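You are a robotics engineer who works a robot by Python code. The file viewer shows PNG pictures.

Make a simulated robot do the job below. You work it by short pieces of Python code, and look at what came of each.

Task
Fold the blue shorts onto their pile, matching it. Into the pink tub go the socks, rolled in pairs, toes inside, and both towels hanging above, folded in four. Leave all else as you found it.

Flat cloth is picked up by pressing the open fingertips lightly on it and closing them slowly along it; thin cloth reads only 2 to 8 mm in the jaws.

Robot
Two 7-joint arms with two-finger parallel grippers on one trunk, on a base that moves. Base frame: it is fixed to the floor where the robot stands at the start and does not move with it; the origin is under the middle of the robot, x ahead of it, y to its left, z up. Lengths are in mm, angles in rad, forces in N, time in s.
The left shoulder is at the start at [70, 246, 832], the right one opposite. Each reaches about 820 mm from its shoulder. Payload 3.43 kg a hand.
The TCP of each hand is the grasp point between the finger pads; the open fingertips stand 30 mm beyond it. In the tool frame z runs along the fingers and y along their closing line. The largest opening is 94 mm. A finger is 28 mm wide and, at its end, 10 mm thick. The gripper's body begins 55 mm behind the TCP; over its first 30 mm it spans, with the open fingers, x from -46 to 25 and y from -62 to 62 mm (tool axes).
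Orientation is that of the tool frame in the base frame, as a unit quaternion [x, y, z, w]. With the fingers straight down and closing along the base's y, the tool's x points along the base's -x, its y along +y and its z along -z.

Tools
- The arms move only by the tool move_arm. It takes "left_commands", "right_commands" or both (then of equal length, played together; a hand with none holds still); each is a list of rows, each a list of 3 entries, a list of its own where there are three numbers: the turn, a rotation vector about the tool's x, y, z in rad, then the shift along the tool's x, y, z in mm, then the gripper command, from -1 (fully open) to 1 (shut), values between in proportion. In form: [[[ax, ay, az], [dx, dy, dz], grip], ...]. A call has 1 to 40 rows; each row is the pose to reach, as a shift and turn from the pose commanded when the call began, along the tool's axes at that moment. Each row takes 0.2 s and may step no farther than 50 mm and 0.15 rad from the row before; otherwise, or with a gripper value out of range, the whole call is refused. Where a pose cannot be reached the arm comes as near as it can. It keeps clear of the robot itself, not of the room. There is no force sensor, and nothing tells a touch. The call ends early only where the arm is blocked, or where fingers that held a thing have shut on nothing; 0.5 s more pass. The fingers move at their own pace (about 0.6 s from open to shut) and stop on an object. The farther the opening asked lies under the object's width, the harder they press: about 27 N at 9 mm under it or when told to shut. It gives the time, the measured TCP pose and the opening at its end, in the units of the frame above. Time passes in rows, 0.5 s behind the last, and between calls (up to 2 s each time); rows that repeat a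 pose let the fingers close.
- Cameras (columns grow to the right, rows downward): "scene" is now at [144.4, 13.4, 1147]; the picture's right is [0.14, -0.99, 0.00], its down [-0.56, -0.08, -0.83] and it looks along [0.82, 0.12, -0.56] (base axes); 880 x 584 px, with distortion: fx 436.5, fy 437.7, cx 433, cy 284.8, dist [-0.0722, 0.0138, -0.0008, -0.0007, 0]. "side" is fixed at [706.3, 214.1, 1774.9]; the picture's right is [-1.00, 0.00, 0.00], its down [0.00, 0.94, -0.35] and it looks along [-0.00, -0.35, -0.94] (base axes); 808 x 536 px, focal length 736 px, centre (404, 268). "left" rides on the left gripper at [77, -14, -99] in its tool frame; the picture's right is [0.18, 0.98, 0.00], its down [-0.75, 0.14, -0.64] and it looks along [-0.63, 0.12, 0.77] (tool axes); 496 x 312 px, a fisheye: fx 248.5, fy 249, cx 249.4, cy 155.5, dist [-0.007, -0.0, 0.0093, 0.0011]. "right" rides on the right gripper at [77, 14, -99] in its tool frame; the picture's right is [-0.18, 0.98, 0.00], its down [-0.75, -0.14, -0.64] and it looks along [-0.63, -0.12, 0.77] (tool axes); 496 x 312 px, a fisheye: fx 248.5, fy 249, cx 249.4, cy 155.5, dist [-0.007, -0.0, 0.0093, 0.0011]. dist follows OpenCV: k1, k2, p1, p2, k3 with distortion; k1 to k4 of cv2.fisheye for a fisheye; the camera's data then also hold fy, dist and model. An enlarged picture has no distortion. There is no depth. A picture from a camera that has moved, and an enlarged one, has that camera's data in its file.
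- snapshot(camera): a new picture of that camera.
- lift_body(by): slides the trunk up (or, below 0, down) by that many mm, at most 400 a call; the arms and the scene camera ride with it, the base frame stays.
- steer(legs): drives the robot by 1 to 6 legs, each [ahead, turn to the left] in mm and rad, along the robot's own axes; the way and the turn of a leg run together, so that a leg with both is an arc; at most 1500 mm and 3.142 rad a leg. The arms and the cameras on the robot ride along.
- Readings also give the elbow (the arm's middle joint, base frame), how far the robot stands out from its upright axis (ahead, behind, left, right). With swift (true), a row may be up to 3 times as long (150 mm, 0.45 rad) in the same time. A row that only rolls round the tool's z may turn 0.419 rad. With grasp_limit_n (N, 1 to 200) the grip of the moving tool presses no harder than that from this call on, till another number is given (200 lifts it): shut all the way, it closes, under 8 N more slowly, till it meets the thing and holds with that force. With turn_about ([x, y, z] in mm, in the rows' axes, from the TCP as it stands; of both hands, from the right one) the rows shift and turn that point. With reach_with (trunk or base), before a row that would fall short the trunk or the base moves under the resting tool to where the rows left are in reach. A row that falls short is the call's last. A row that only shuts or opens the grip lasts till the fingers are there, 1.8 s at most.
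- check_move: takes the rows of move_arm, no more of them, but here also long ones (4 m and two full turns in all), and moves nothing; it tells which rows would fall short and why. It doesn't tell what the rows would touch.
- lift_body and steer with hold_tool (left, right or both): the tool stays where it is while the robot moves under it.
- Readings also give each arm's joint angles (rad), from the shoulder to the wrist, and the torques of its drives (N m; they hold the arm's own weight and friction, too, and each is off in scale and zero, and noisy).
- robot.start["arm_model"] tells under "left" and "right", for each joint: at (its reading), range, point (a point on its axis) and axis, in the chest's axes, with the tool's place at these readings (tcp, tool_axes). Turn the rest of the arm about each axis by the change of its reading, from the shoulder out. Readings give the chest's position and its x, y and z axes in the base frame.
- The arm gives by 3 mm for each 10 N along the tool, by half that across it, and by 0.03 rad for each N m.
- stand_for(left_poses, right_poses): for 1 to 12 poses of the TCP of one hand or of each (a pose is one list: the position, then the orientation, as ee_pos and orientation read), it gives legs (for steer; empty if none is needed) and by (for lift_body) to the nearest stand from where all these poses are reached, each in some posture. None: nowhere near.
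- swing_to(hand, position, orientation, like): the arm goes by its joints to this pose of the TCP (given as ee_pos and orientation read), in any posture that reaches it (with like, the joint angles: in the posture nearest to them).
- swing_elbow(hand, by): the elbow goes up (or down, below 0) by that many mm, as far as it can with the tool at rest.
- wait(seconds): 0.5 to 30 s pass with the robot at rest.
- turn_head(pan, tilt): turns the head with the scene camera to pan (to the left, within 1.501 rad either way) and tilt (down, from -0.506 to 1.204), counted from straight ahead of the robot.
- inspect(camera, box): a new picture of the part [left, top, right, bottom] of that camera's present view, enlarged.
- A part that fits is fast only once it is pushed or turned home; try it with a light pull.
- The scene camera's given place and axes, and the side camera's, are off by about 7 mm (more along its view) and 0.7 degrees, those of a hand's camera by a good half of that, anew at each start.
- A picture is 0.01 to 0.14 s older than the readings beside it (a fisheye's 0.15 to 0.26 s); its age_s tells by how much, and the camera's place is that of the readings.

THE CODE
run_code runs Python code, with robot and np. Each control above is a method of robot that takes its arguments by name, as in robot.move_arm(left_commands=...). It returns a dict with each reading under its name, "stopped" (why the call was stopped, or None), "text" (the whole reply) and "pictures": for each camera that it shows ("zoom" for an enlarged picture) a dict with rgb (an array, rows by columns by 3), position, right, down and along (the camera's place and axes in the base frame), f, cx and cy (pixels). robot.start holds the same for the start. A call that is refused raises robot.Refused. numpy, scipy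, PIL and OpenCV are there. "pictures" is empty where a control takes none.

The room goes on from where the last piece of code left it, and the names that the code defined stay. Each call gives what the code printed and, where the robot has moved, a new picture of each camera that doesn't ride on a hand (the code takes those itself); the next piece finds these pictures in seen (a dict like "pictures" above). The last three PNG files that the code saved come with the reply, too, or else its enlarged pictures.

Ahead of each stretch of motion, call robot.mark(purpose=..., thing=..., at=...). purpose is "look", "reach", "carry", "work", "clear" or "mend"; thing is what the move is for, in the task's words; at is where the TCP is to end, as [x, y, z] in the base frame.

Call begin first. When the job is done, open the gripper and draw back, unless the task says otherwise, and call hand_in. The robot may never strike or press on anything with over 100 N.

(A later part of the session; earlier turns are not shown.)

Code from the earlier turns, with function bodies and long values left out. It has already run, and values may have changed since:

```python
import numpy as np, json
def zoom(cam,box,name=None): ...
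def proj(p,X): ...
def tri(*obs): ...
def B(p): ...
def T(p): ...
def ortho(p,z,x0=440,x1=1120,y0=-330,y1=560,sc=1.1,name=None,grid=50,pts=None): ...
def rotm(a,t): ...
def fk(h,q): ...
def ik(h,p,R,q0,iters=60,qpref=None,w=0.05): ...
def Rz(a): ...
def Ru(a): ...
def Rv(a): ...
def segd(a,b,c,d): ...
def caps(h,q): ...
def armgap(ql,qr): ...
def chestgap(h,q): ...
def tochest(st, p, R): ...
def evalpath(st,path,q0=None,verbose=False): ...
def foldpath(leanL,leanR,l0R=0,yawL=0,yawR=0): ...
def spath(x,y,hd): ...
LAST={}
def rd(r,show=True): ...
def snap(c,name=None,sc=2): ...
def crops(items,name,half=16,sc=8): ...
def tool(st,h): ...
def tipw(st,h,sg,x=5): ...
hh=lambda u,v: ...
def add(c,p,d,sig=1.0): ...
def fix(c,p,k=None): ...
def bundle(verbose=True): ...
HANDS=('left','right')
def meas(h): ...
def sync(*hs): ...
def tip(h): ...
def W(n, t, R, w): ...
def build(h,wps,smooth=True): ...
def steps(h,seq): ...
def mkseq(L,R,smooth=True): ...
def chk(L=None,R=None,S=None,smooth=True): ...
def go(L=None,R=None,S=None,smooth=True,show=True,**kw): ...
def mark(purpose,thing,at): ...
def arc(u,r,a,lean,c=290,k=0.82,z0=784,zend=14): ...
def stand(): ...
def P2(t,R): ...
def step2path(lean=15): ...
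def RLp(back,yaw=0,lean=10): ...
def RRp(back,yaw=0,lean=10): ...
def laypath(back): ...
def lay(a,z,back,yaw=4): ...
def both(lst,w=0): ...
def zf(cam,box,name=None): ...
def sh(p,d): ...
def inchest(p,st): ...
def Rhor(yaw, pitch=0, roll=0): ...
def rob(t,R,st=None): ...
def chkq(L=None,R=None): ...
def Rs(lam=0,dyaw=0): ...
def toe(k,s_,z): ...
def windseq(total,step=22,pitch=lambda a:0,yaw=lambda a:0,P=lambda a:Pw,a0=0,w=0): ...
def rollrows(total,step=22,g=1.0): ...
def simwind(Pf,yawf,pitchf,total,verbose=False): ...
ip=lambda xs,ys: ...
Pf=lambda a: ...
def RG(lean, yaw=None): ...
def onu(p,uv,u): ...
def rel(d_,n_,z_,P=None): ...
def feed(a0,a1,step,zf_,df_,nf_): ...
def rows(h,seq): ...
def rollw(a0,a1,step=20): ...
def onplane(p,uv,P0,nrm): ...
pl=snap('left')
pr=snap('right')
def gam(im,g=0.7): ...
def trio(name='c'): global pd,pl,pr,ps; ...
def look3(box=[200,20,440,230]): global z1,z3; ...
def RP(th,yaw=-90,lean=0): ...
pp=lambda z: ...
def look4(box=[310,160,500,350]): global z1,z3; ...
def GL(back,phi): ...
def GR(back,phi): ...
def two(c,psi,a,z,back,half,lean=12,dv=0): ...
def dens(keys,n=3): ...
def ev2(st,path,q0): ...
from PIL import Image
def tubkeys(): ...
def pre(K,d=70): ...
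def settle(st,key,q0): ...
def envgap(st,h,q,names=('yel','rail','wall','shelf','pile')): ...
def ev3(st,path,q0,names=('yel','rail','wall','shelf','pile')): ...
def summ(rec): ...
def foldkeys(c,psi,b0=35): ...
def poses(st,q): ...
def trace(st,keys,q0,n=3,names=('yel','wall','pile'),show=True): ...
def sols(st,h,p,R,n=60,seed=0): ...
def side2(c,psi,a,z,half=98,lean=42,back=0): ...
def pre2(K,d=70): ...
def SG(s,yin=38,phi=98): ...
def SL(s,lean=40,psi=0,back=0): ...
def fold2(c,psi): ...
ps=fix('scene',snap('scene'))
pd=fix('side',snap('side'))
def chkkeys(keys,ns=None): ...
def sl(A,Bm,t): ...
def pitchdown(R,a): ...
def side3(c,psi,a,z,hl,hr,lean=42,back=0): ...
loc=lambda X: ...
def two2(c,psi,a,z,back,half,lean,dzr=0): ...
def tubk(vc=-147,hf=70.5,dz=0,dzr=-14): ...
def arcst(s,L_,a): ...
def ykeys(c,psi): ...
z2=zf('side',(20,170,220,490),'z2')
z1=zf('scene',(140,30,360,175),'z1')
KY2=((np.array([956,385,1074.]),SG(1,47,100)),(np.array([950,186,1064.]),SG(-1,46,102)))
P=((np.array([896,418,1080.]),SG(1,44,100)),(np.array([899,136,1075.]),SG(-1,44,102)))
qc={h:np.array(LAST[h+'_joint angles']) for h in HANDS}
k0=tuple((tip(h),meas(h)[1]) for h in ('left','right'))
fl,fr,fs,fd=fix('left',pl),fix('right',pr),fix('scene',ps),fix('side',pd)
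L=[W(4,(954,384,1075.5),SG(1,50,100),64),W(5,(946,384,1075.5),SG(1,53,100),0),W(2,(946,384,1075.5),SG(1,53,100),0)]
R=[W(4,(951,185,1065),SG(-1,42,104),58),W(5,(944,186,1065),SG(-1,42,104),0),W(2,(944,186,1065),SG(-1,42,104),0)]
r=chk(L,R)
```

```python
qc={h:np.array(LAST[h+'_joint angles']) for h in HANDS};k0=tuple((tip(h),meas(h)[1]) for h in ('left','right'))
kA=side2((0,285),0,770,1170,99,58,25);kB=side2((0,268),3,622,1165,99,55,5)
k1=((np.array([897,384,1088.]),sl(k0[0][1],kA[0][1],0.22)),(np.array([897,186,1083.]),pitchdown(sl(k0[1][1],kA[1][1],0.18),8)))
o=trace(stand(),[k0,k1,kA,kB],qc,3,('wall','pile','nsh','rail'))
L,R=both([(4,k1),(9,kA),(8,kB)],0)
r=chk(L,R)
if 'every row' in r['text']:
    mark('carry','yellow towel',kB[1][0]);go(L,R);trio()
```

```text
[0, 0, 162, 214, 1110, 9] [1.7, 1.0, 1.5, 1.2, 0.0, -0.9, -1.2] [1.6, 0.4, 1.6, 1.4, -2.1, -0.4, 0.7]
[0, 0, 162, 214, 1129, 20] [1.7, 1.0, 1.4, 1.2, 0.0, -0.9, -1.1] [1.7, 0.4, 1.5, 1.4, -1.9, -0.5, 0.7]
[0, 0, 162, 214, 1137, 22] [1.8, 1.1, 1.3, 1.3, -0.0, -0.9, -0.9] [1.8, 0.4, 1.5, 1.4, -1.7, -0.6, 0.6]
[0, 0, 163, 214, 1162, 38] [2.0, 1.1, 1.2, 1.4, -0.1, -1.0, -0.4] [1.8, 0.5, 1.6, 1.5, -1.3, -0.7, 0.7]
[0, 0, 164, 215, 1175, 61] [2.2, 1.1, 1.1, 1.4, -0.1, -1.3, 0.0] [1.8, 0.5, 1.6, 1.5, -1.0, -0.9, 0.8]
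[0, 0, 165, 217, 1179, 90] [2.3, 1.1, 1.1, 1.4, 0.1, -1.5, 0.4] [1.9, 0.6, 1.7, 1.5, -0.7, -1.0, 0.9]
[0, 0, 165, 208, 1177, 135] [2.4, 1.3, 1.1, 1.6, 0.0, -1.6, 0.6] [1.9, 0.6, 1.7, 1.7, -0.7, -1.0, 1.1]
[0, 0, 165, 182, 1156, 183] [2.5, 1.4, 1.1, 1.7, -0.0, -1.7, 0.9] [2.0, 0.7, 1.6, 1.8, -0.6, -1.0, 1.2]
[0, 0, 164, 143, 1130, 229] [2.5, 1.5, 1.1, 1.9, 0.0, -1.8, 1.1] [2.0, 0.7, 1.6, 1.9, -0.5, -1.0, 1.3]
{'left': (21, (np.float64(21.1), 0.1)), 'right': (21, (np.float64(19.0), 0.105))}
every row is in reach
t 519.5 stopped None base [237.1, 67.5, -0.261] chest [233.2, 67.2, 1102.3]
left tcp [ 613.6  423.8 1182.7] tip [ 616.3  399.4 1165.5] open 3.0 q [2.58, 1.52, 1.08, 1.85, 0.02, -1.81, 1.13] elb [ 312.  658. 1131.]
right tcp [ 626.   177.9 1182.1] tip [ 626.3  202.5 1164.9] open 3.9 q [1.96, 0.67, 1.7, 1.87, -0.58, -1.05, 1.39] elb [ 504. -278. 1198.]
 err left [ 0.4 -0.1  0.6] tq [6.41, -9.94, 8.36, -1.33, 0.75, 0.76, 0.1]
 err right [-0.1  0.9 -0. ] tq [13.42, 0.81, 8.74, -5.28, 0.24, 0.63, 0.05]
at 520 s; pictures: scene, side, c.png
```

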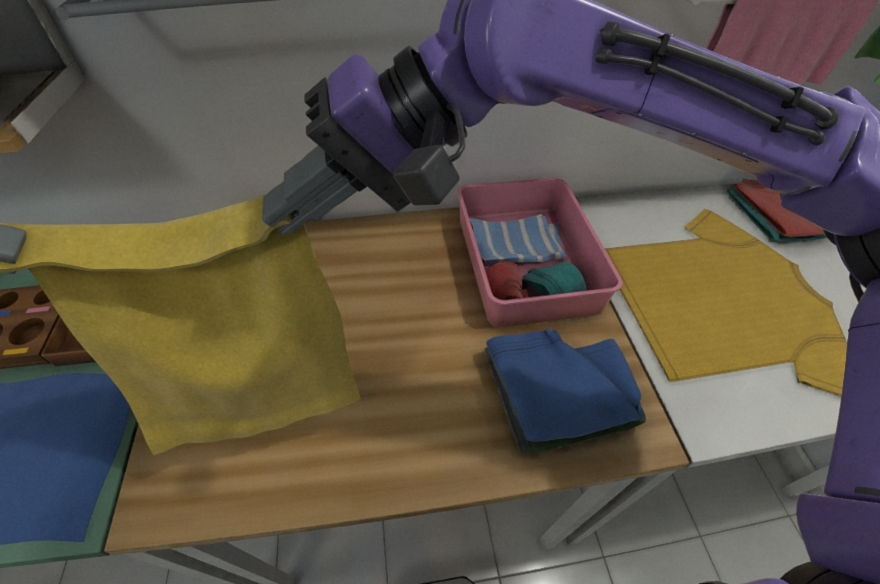

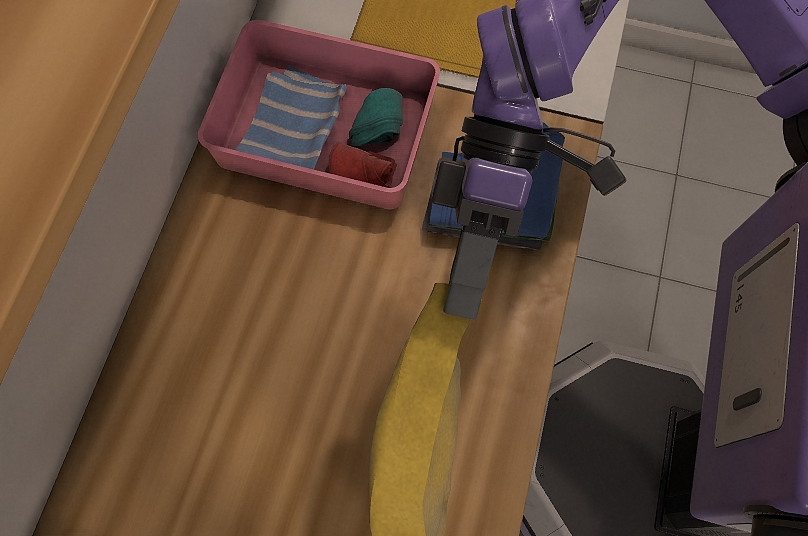

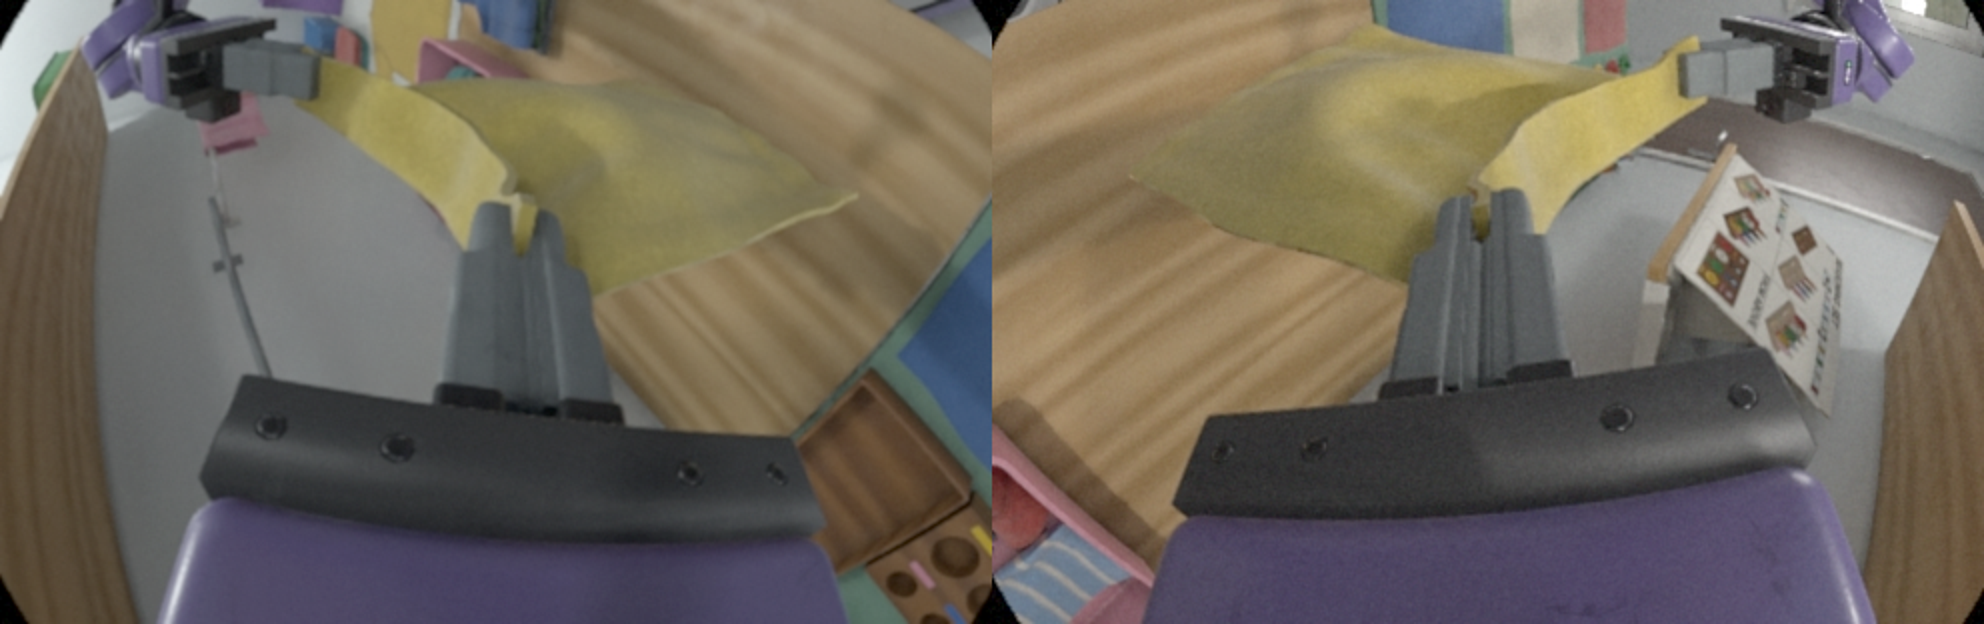

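```python
trio();Image.fromarray(gam(ps['rgb'])).save('a.png')
p2=snap('scene');print(np.abs(p2['rgb'].astype(int)-ps['rgb'].astype(int))[350:470,100:380].mean())
```

```text
3.1245039682539684
at 523 s; pictures: c.png, a.png
```

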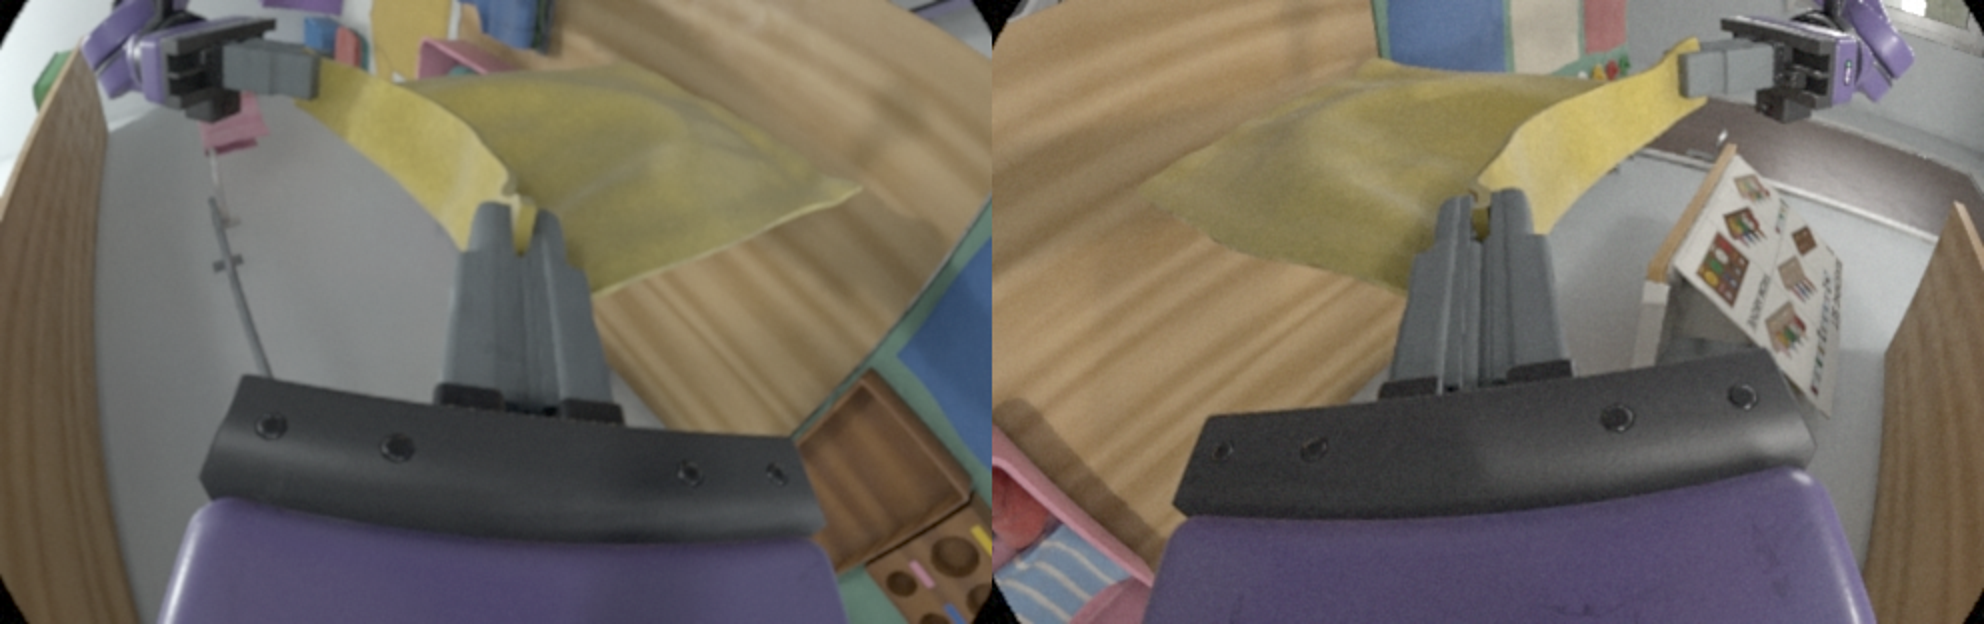

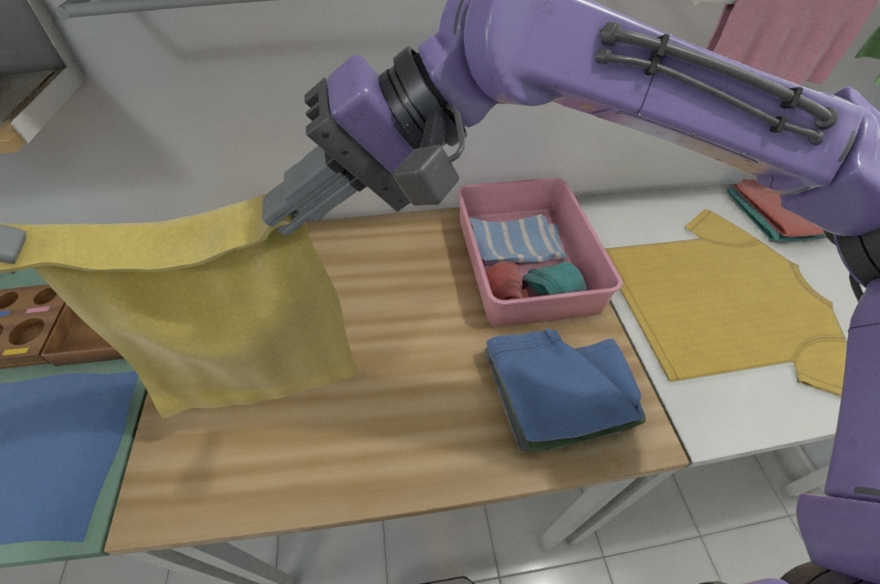

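```python
fl,fr,fs=fix('left',pl),fix('right',pr),fix('scene',ps)
for nm,obs in (('L',[(fl,hh(864,189)),(fr,hh(378,58))]),('R',[(fl,hh(635,62)),(fr,hh(147,187))])):
    X,e=tri(*obs);print(nm,T(X),e)
```

```text
L [628.51 430.59 859.7 ] [0.5, 0.5]
R [644.51 178.74 854.  ] [3.5, 3.5]
at 523 s; pictures: none, as the robot has not moved
```

```python
cY=(645,215);psY=10
kD=side2(cY,psY,-20,1118,99,52,0)
kE=side2(cY,psY,22,1070,99,52,0)
kF=side2(cY,psY,170,905,101,46,0)
L,R=both([(6,kD),(4,kE),(11,kF)],0)
r=chk(L,R)
if 'every row' in r['text']:
    mark('work','yellow towel',kF[1][0]);go(L,R);trio()
    fs,fd=fix('scene',ps),fix('side',pd);a=ortho(fs,784,580,900,40,400,2.4,'a');b=ortho(fd,784,580,900,40,400,2.4,'b')
```

```text
{'left': (21, (np.float64(25.3), 0.027)), 'right': (21, (np.float64(24.0), 0.026))}
every row is in reach
t 529.0 stopped None base [237.1, 67.5, -0.261] chest [232.9, 67.4, 1103.8]
left tcp [790.5 365.4 926. ] tip [794.4 344.1 905.2] open 3.0 q [1.92, 0.96, 0.95, 1.45, -0.19, -1.12, 0.48] elb [ 457.  595. 1150.]
right tcp [832.7 123.9 926. ] tip [829.  145.2 905.2] open 3.9 q [1.48, 0.28, 1.59, 0.87, -0.44, -1.46, 0.68] elb [ 562. -173. 1079.]
 err left [-0.6  0.1  0.2] tq [14.16, -2.95, 9.03, -2.0, 0.59, 0.36, 0.03]
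 err right [-1.   0.1  0.2] tq [20.52, 0.68, 6.81, -1.14, 0.53, 0.44, 0.04]
at 529 s; pictures: scene, side, c.png, a.png, b.png
```

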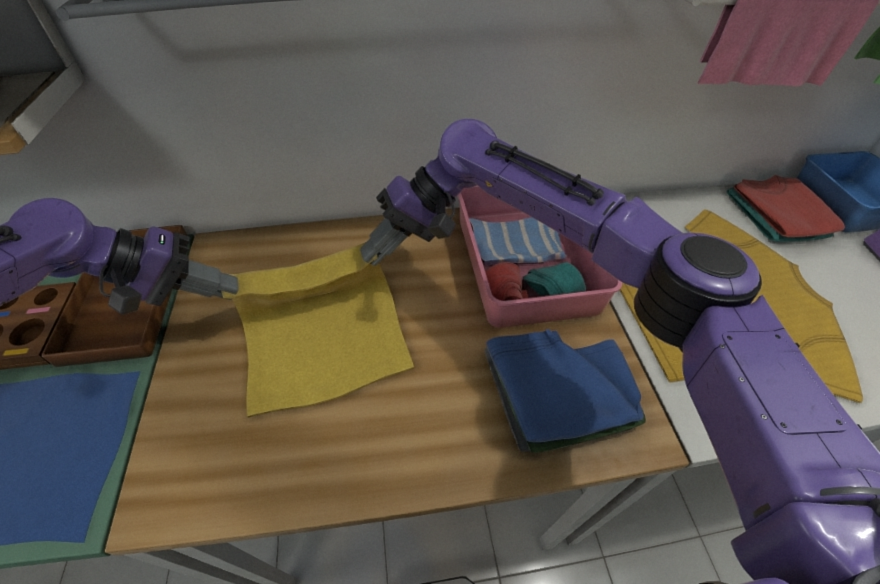

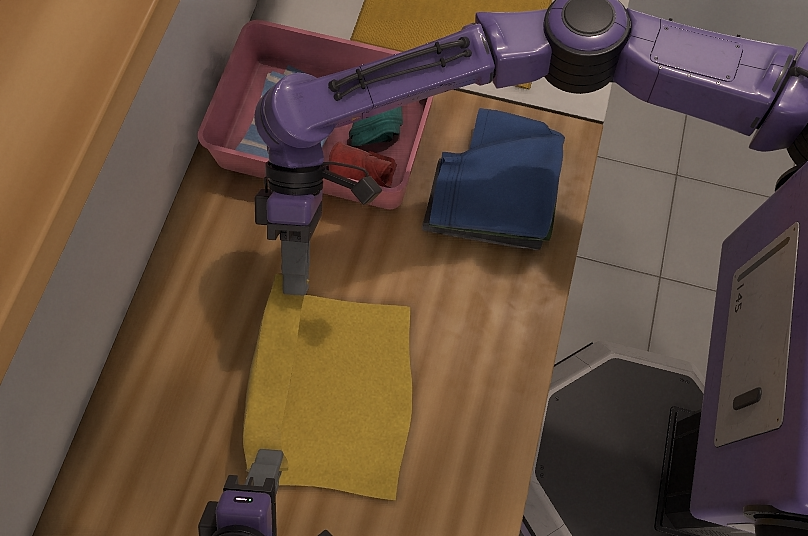

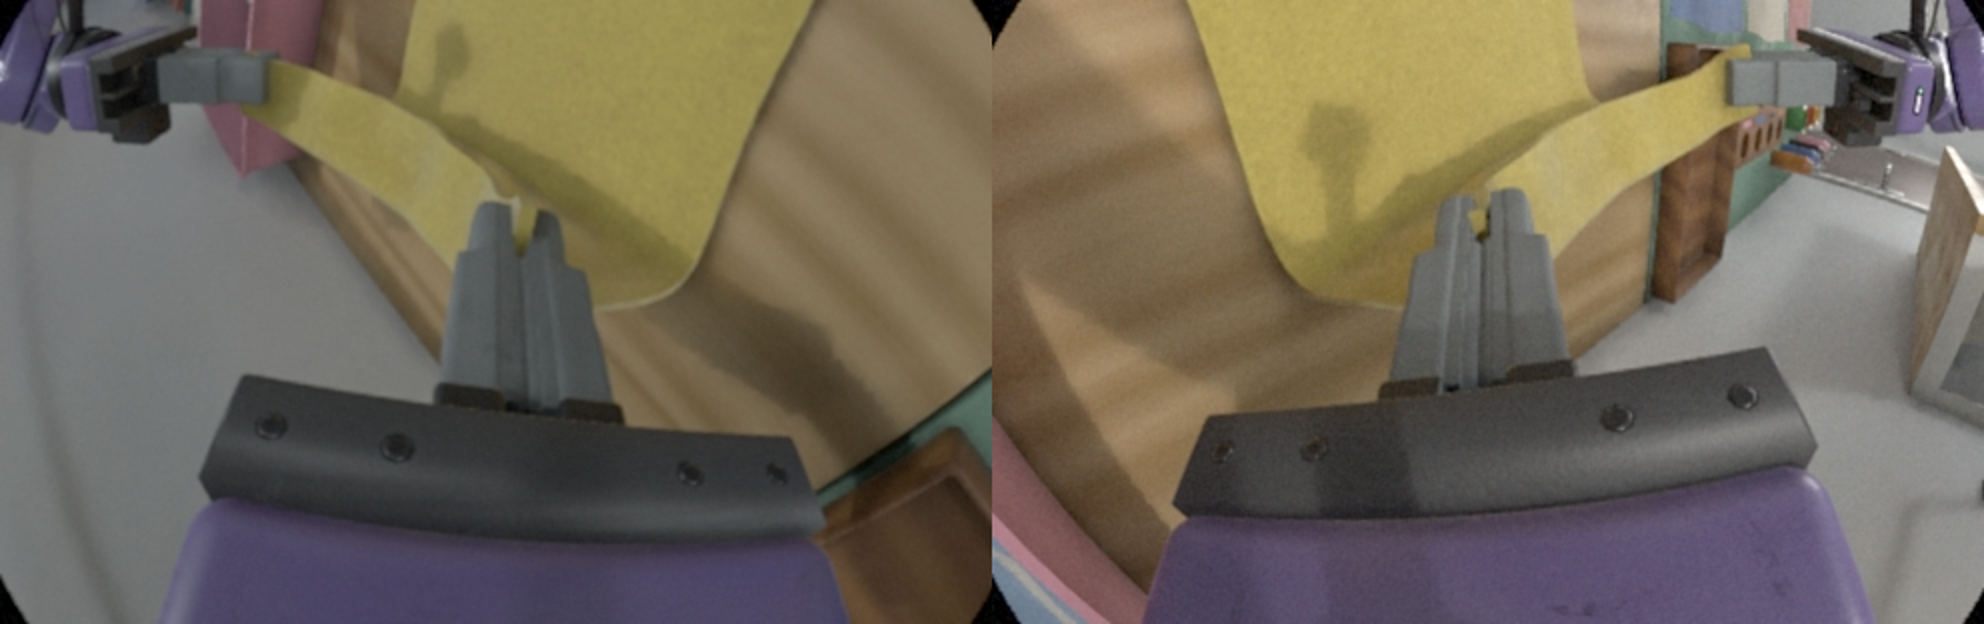

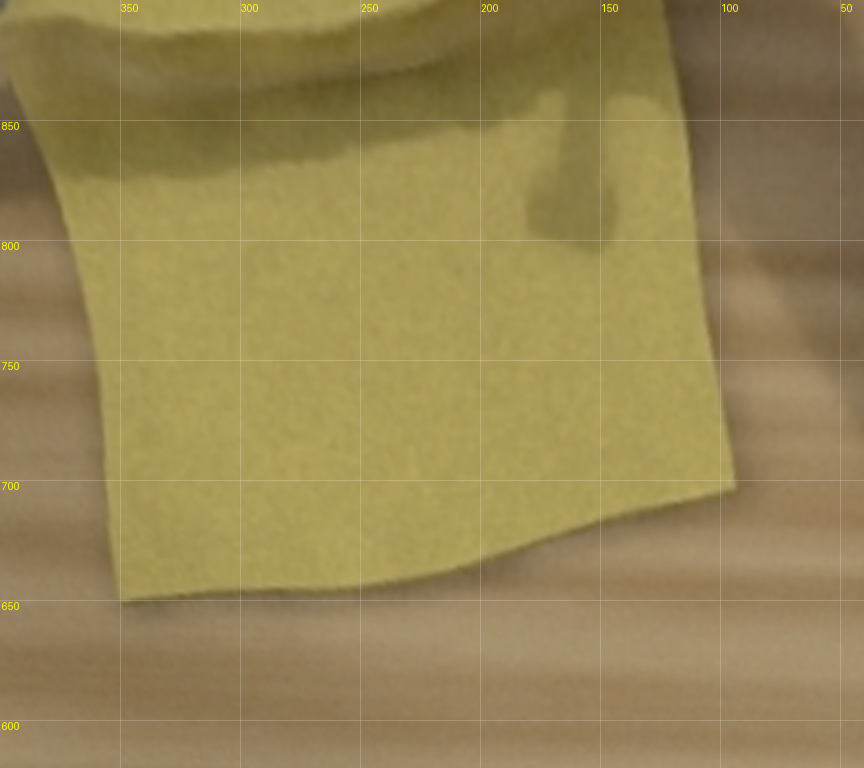

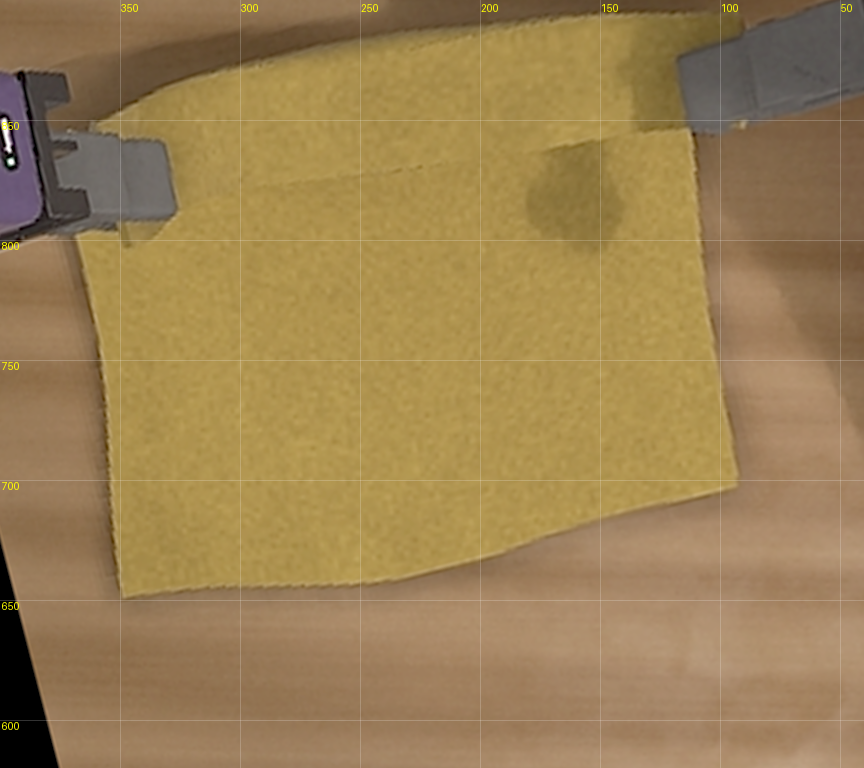

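```python
cY=(673.7,221.3);psY=10.3
def side4(c,psi,al,ar,z,hl,hr,lean=42):
    return side3(c,psi,al,z,hl,hr,lean)[0],side3(c,psi,ar,z,hl,hr,lean)[1]
ks=[(5,side4(cY,psY,105,102,834,108,104,43)),(7,side4(cY,psY,20,15,801,111,107,42))]
L,R=both(ks,0)
r=chk(L,R)
if 'every row' in r['text']:
    mark('work','yellow towel',ks[-1][1][1][0]);go(L,R);trio()
    fs,fd=fix('scene',ps),fix('side',pd);a=ortho(fs,788,600,900,40,400,2.4,'a');b=ortho(fd,788,600,900,40,400,2.4,'b')
```

```text
{'left': (12, (np.float64(18.6), 0.011)), 'right': (12, (np.float64(18.6), 0.011))}
every row is in reach
t 532.3 stopped None base [237.2, 67.5, -0.261] chest [233.3, 67.3, 1102.5]
left tcp [670.  353.5 823.4] tip [673.5 333.7 801.1] open 3.0 q [1.94, 1.21, 0.74, 1.92, -0.6, -0.77, 0.48] elb [ 398.  636. 1125.]
right tcp [710.5  99.3 822.9] tip [706.8 119.2 800.7] open 4.0 q [1.36, 0.64, 1.45, 1.56, -0.78, -1.04, 0.74] elb [ 521. -272. 1048.]
 err left [ 0.1 -0.4  0.1] tq [9.89, -2.9, 7.97, -0.15, 0.16, 0.23, 0.07]
 err right [-0.6  0.4 -0.4] tq [16.34, 1.75, 8.87, -1.32, 0.32, 0.17, 0.08]
at 532 s; pictures: scene, side, c.png, a.png, b.png
```

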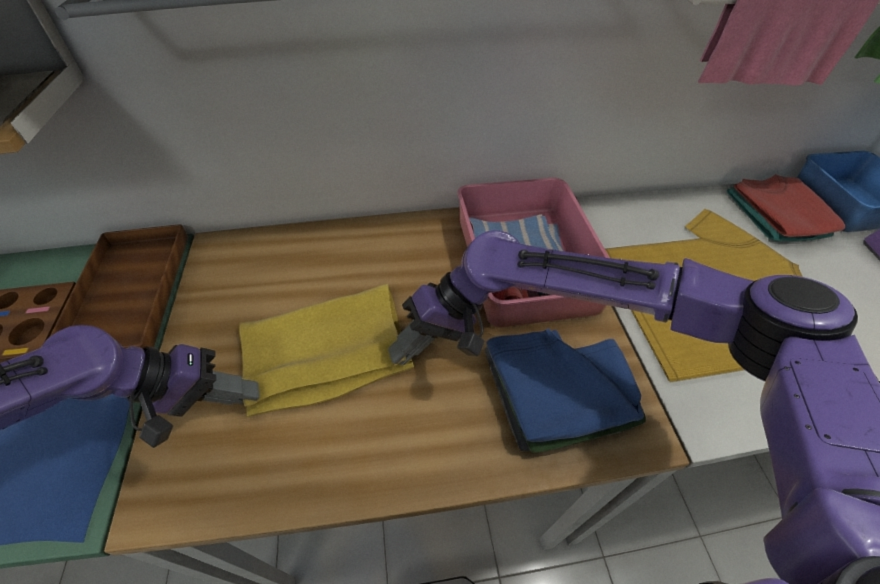

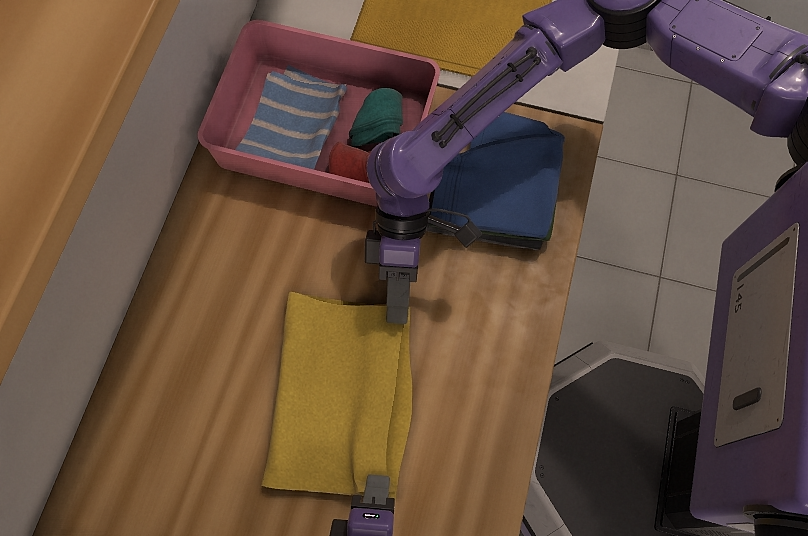

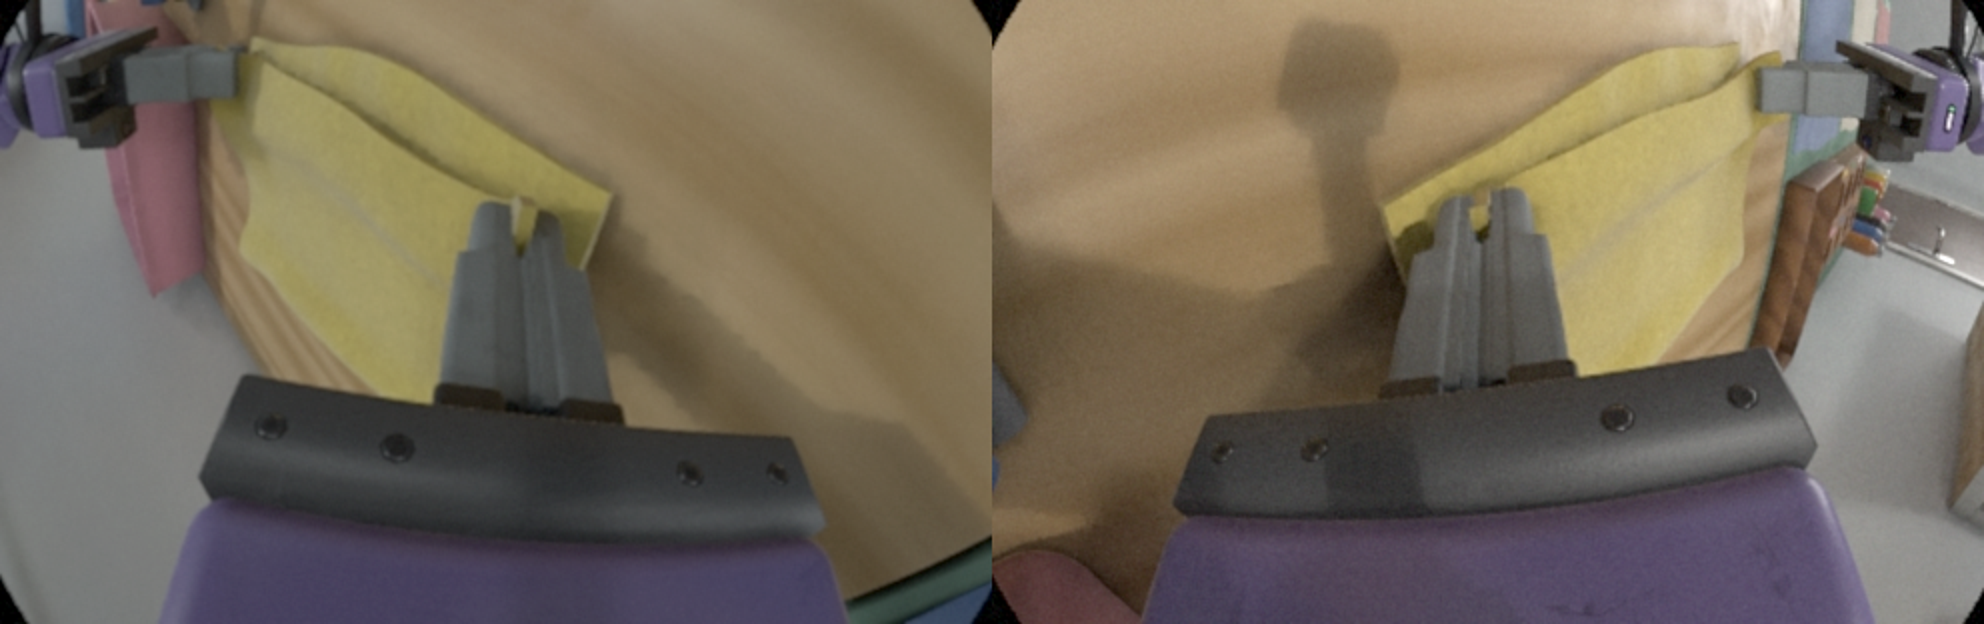

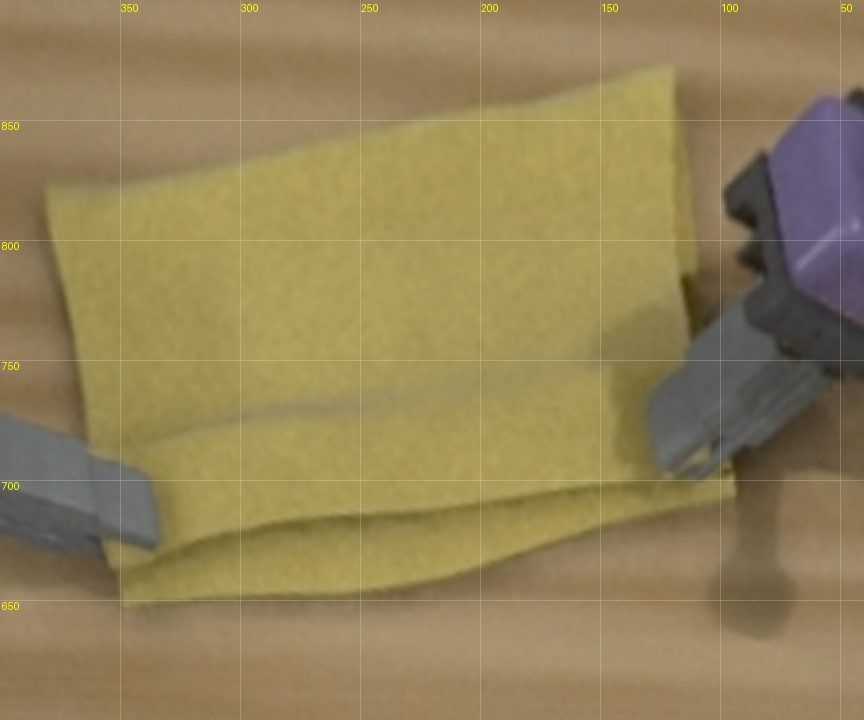

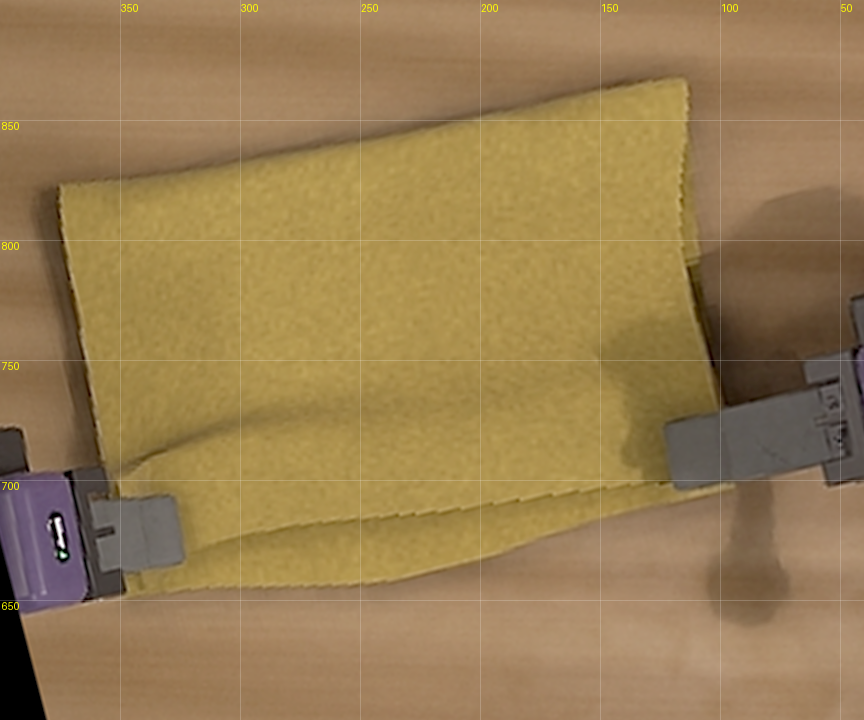

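```python
yY=8.5;eY=Rz(yY)@np.array([1.,0,0])
pF=np.array([822,244,0.]);pN=np.array([679,222.5,0.])
RF=RLp(0,yY-90,8);RN=RRp(0,11-90,16)
ka=side4(cY,psY,17,12,804,112,108,42);kb=side4(cY,psY,17,12,826,146,140,40);kc=side4(cY,psY,30,16,862,136,128,30)
Lmid=(np.array([765,305,868.]),RLp(0,5,12))
L=[W(2,*ka[0],20),W(4,*kb[0],20),W(3,*kc[0],26),W(12,*Lmid,40),W(11,pF+[0,0,838],RF,46)]
R=[W(2,*ka[1],20),W(4,*kb[1],20),W(3,*kc[1],26),W(23,pN+[0,0,838],RN,46)]
S=mkseq(L,R,True)
qc={h:np.array(LAST[h+'_joint angles']) for h in HANDS}
rec,q=ev3(stand(),[{h:S[h][i][:2] for h in S} for i in range(0,len(S['left']),2)]+[{h:S[h][-1][:2] for h in S}],qc,('wall','pile','nsh','rail'));print(rec.round().astype(int).T[:6],q)
r=chk(L,R)
if 'every row' in r['text'] and max(steps(h,S[h])[1] for h in S)<0.15:
    mark('clear','yellow towel',kc[1][0]);go(L,R);trio()
    ims=[np.array(ortho(fix('right',pr),786,620,900,60,400,2.4,None,grid=20,pts=[pN,pF])),np.array(ortho(fix('left',pl),792,620,900,60,400,2.4,None,grid=20,pts=[pN,pF]))]
    Image.fromarray(np.hstack(ims)).save('a.png')
```

```text
[[   0    0    0    0    0    0    0    0    0    0    0    0    0    0    0    0    0]
 [   0    0    0    0    0    0    0    0    0    0    0    0    0    0    0    0    0]
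 [ 182  195  239  244  224  205  176  147  121   97   76   65   59   59   67   61   47]
 [ 228  229  235  235  229  224  219  214  209  204  198  192  185  178  172  160  155]
 [1050 1055 1064 1083 1110 1118 1126 1134 1142 1150 1158 1155 1145 1135 1124 1113 1107]
 [  20   18   18   42   79   86   95  104  113  123  134  145  148  141  138  138  136]] {'left': array([ 1.61,  0.25,  1.3 ,  0.89, -0.71, -1.81, -1.82]), 'right': array([ 1.89, -0.01,  1.12,  1.6 , -1.18, -1.26,  1.75])}
{'left': (32, (np.float64(18.0), 0.14)), 'right': (32, (np.float64(17.8), 0.058))}
every row is in reach
t 539.3 stopped None base [237.1, 67.5, -0.261] chest [232.8, 67.5, 1103.4]
left tcp [825.3 245.1 868.2] tip [821.1 244.4 838.5] open 46.1 q [1.6, 0.26, 1.34, 0.89, -0.73, -1.83, -1.81] elb [ 565.  417. 1105.]
right tcp [670.3 221.3 867.2] tip [678.5 223.  838.4] open 45.0 q [1.86, 0.0, 1.15, 1.6, -1.21, -1.29, 1.77] elb [ 558.  -95. 1175.]
 err left [-0.8  0.4  0.5] tq [17.94, -0.69, 7.38, -1.22, 0.12, 0.07, -0.02]
 err right [-0.5  0.4  0.4] tq [15.48, 2.41, 7.75, -4.55, -0.36, -0.02, 0.07]
at 539 s; pictures: scene, side, c.png, a.png
```

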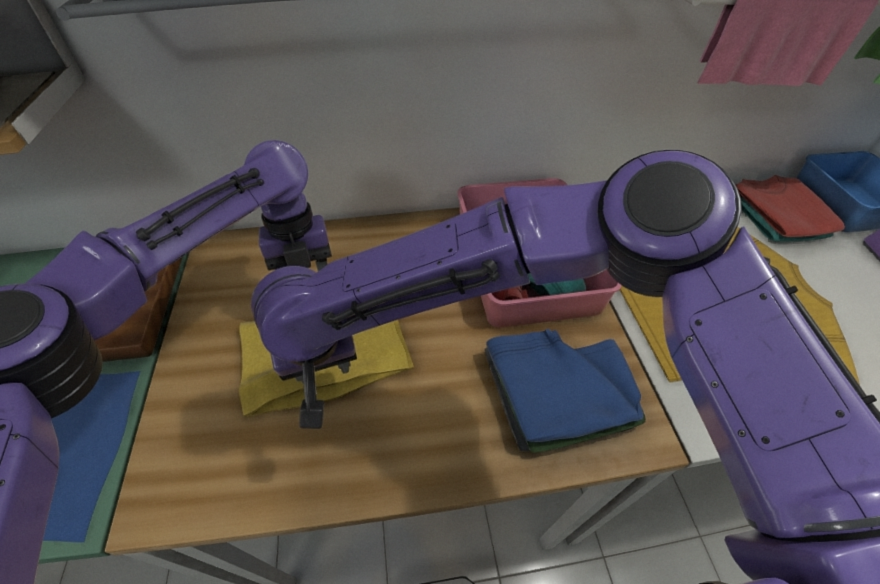

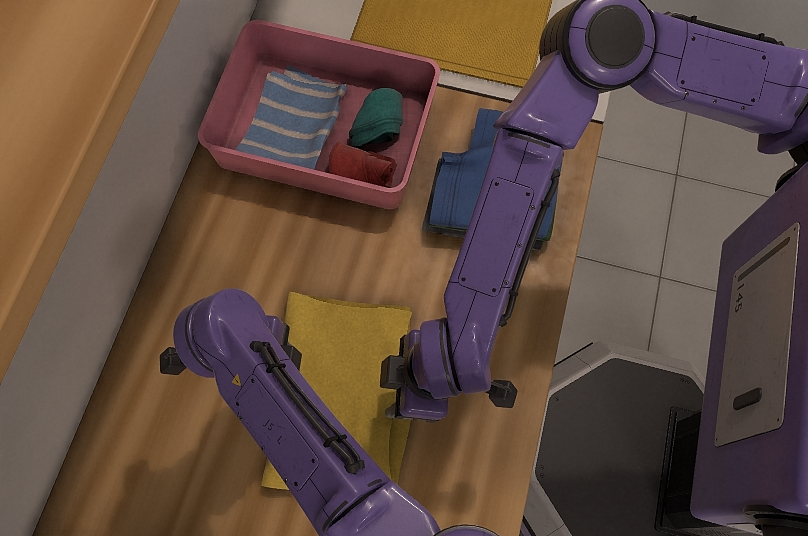

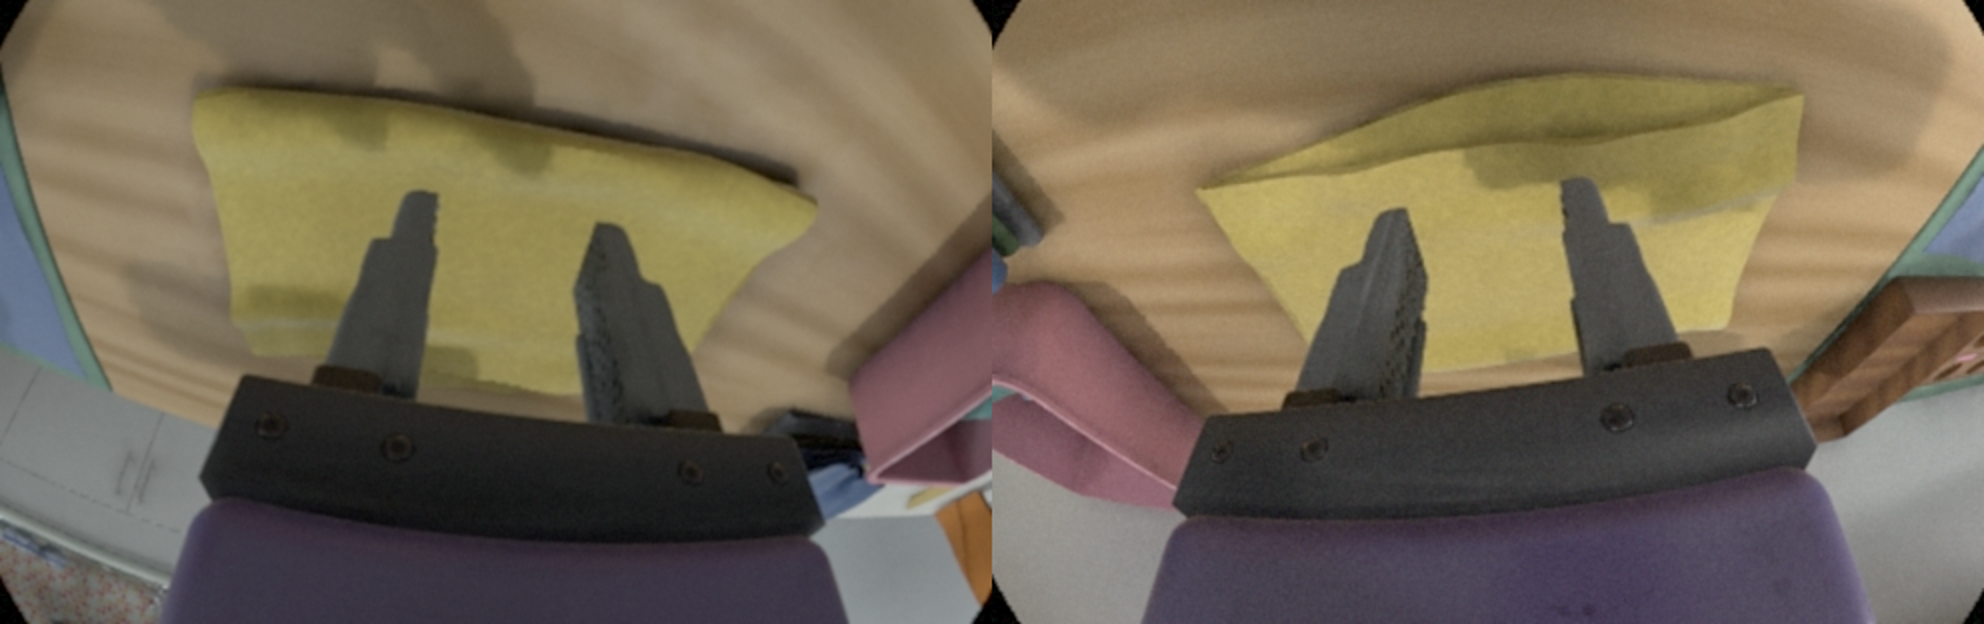

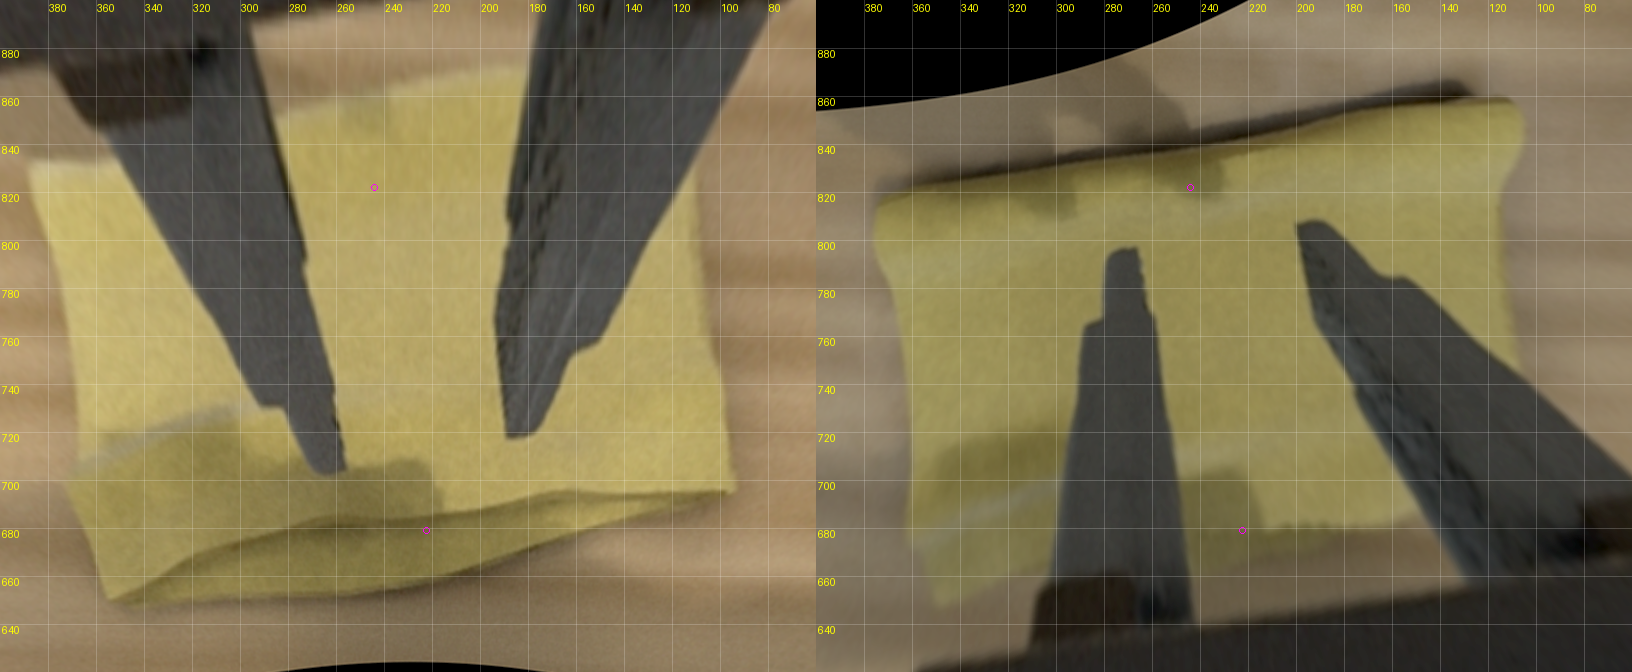

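```python
pF=np.array([820,242.5,0.]);pN=np.array([684,225,0.]);RF=RLp(0,8-90,7);RN=RRp(0,9.5-90,16)
L=[W(5,pF+[0,0,786.5],RF,46)];R=[W(5,pN+[0,0,785.5],RN,46)]
r=chk(L,R)
if 'every row' in r['text']:
    mark('reach','yellow towel',R[0][1]);go(L,R);trio()
    a=zoom('right',(170,40,330,150));b=zoom('left',(180,50,340,160));Image.fromarray(np.hstack([gam(b['rgb']),gam(a['rgb'])])).resize((1600,800),Image.BICUBIC).save('a.png')
```

```text
{'left': (5, (np.float64(10.3), 0.004)), 'right': (5, (np.float64(10.6), 0.005))}
every row is in reach
t 540.9 stopped None base [237.1, 67.5, -0.261] chest [231.2, 67.5, 1103.0]
left tcp [822.1 243.  821. ] tip [818.7 242.3 791.2] open 46.3 q [1.53, 0.26, 1.31, 0.9, -0.83, -1.7, -1.87] elb [ 565.  416. 1083.]
right tcp [674.1 224.  816.4] tip [682.3 225.3 787.6] open 45.0 q [1.76, -0.05, 1.09, 1.52, -1.31, -1.24, 1.79] elb [ 563.  -81. 1143.]
 err left [-1.5 -0.1  4.7] tq [13.09, 0.07, 4.6, -0.94, -0.39, 0.05, 0.01]
 err right [-1.8  0.3  2.1] tq [13.61, 2.13, 6.35, -3.34, -0.17, -0.02, 0.1]
at 541 s; pictures: scene, side, c.png, a.png
```

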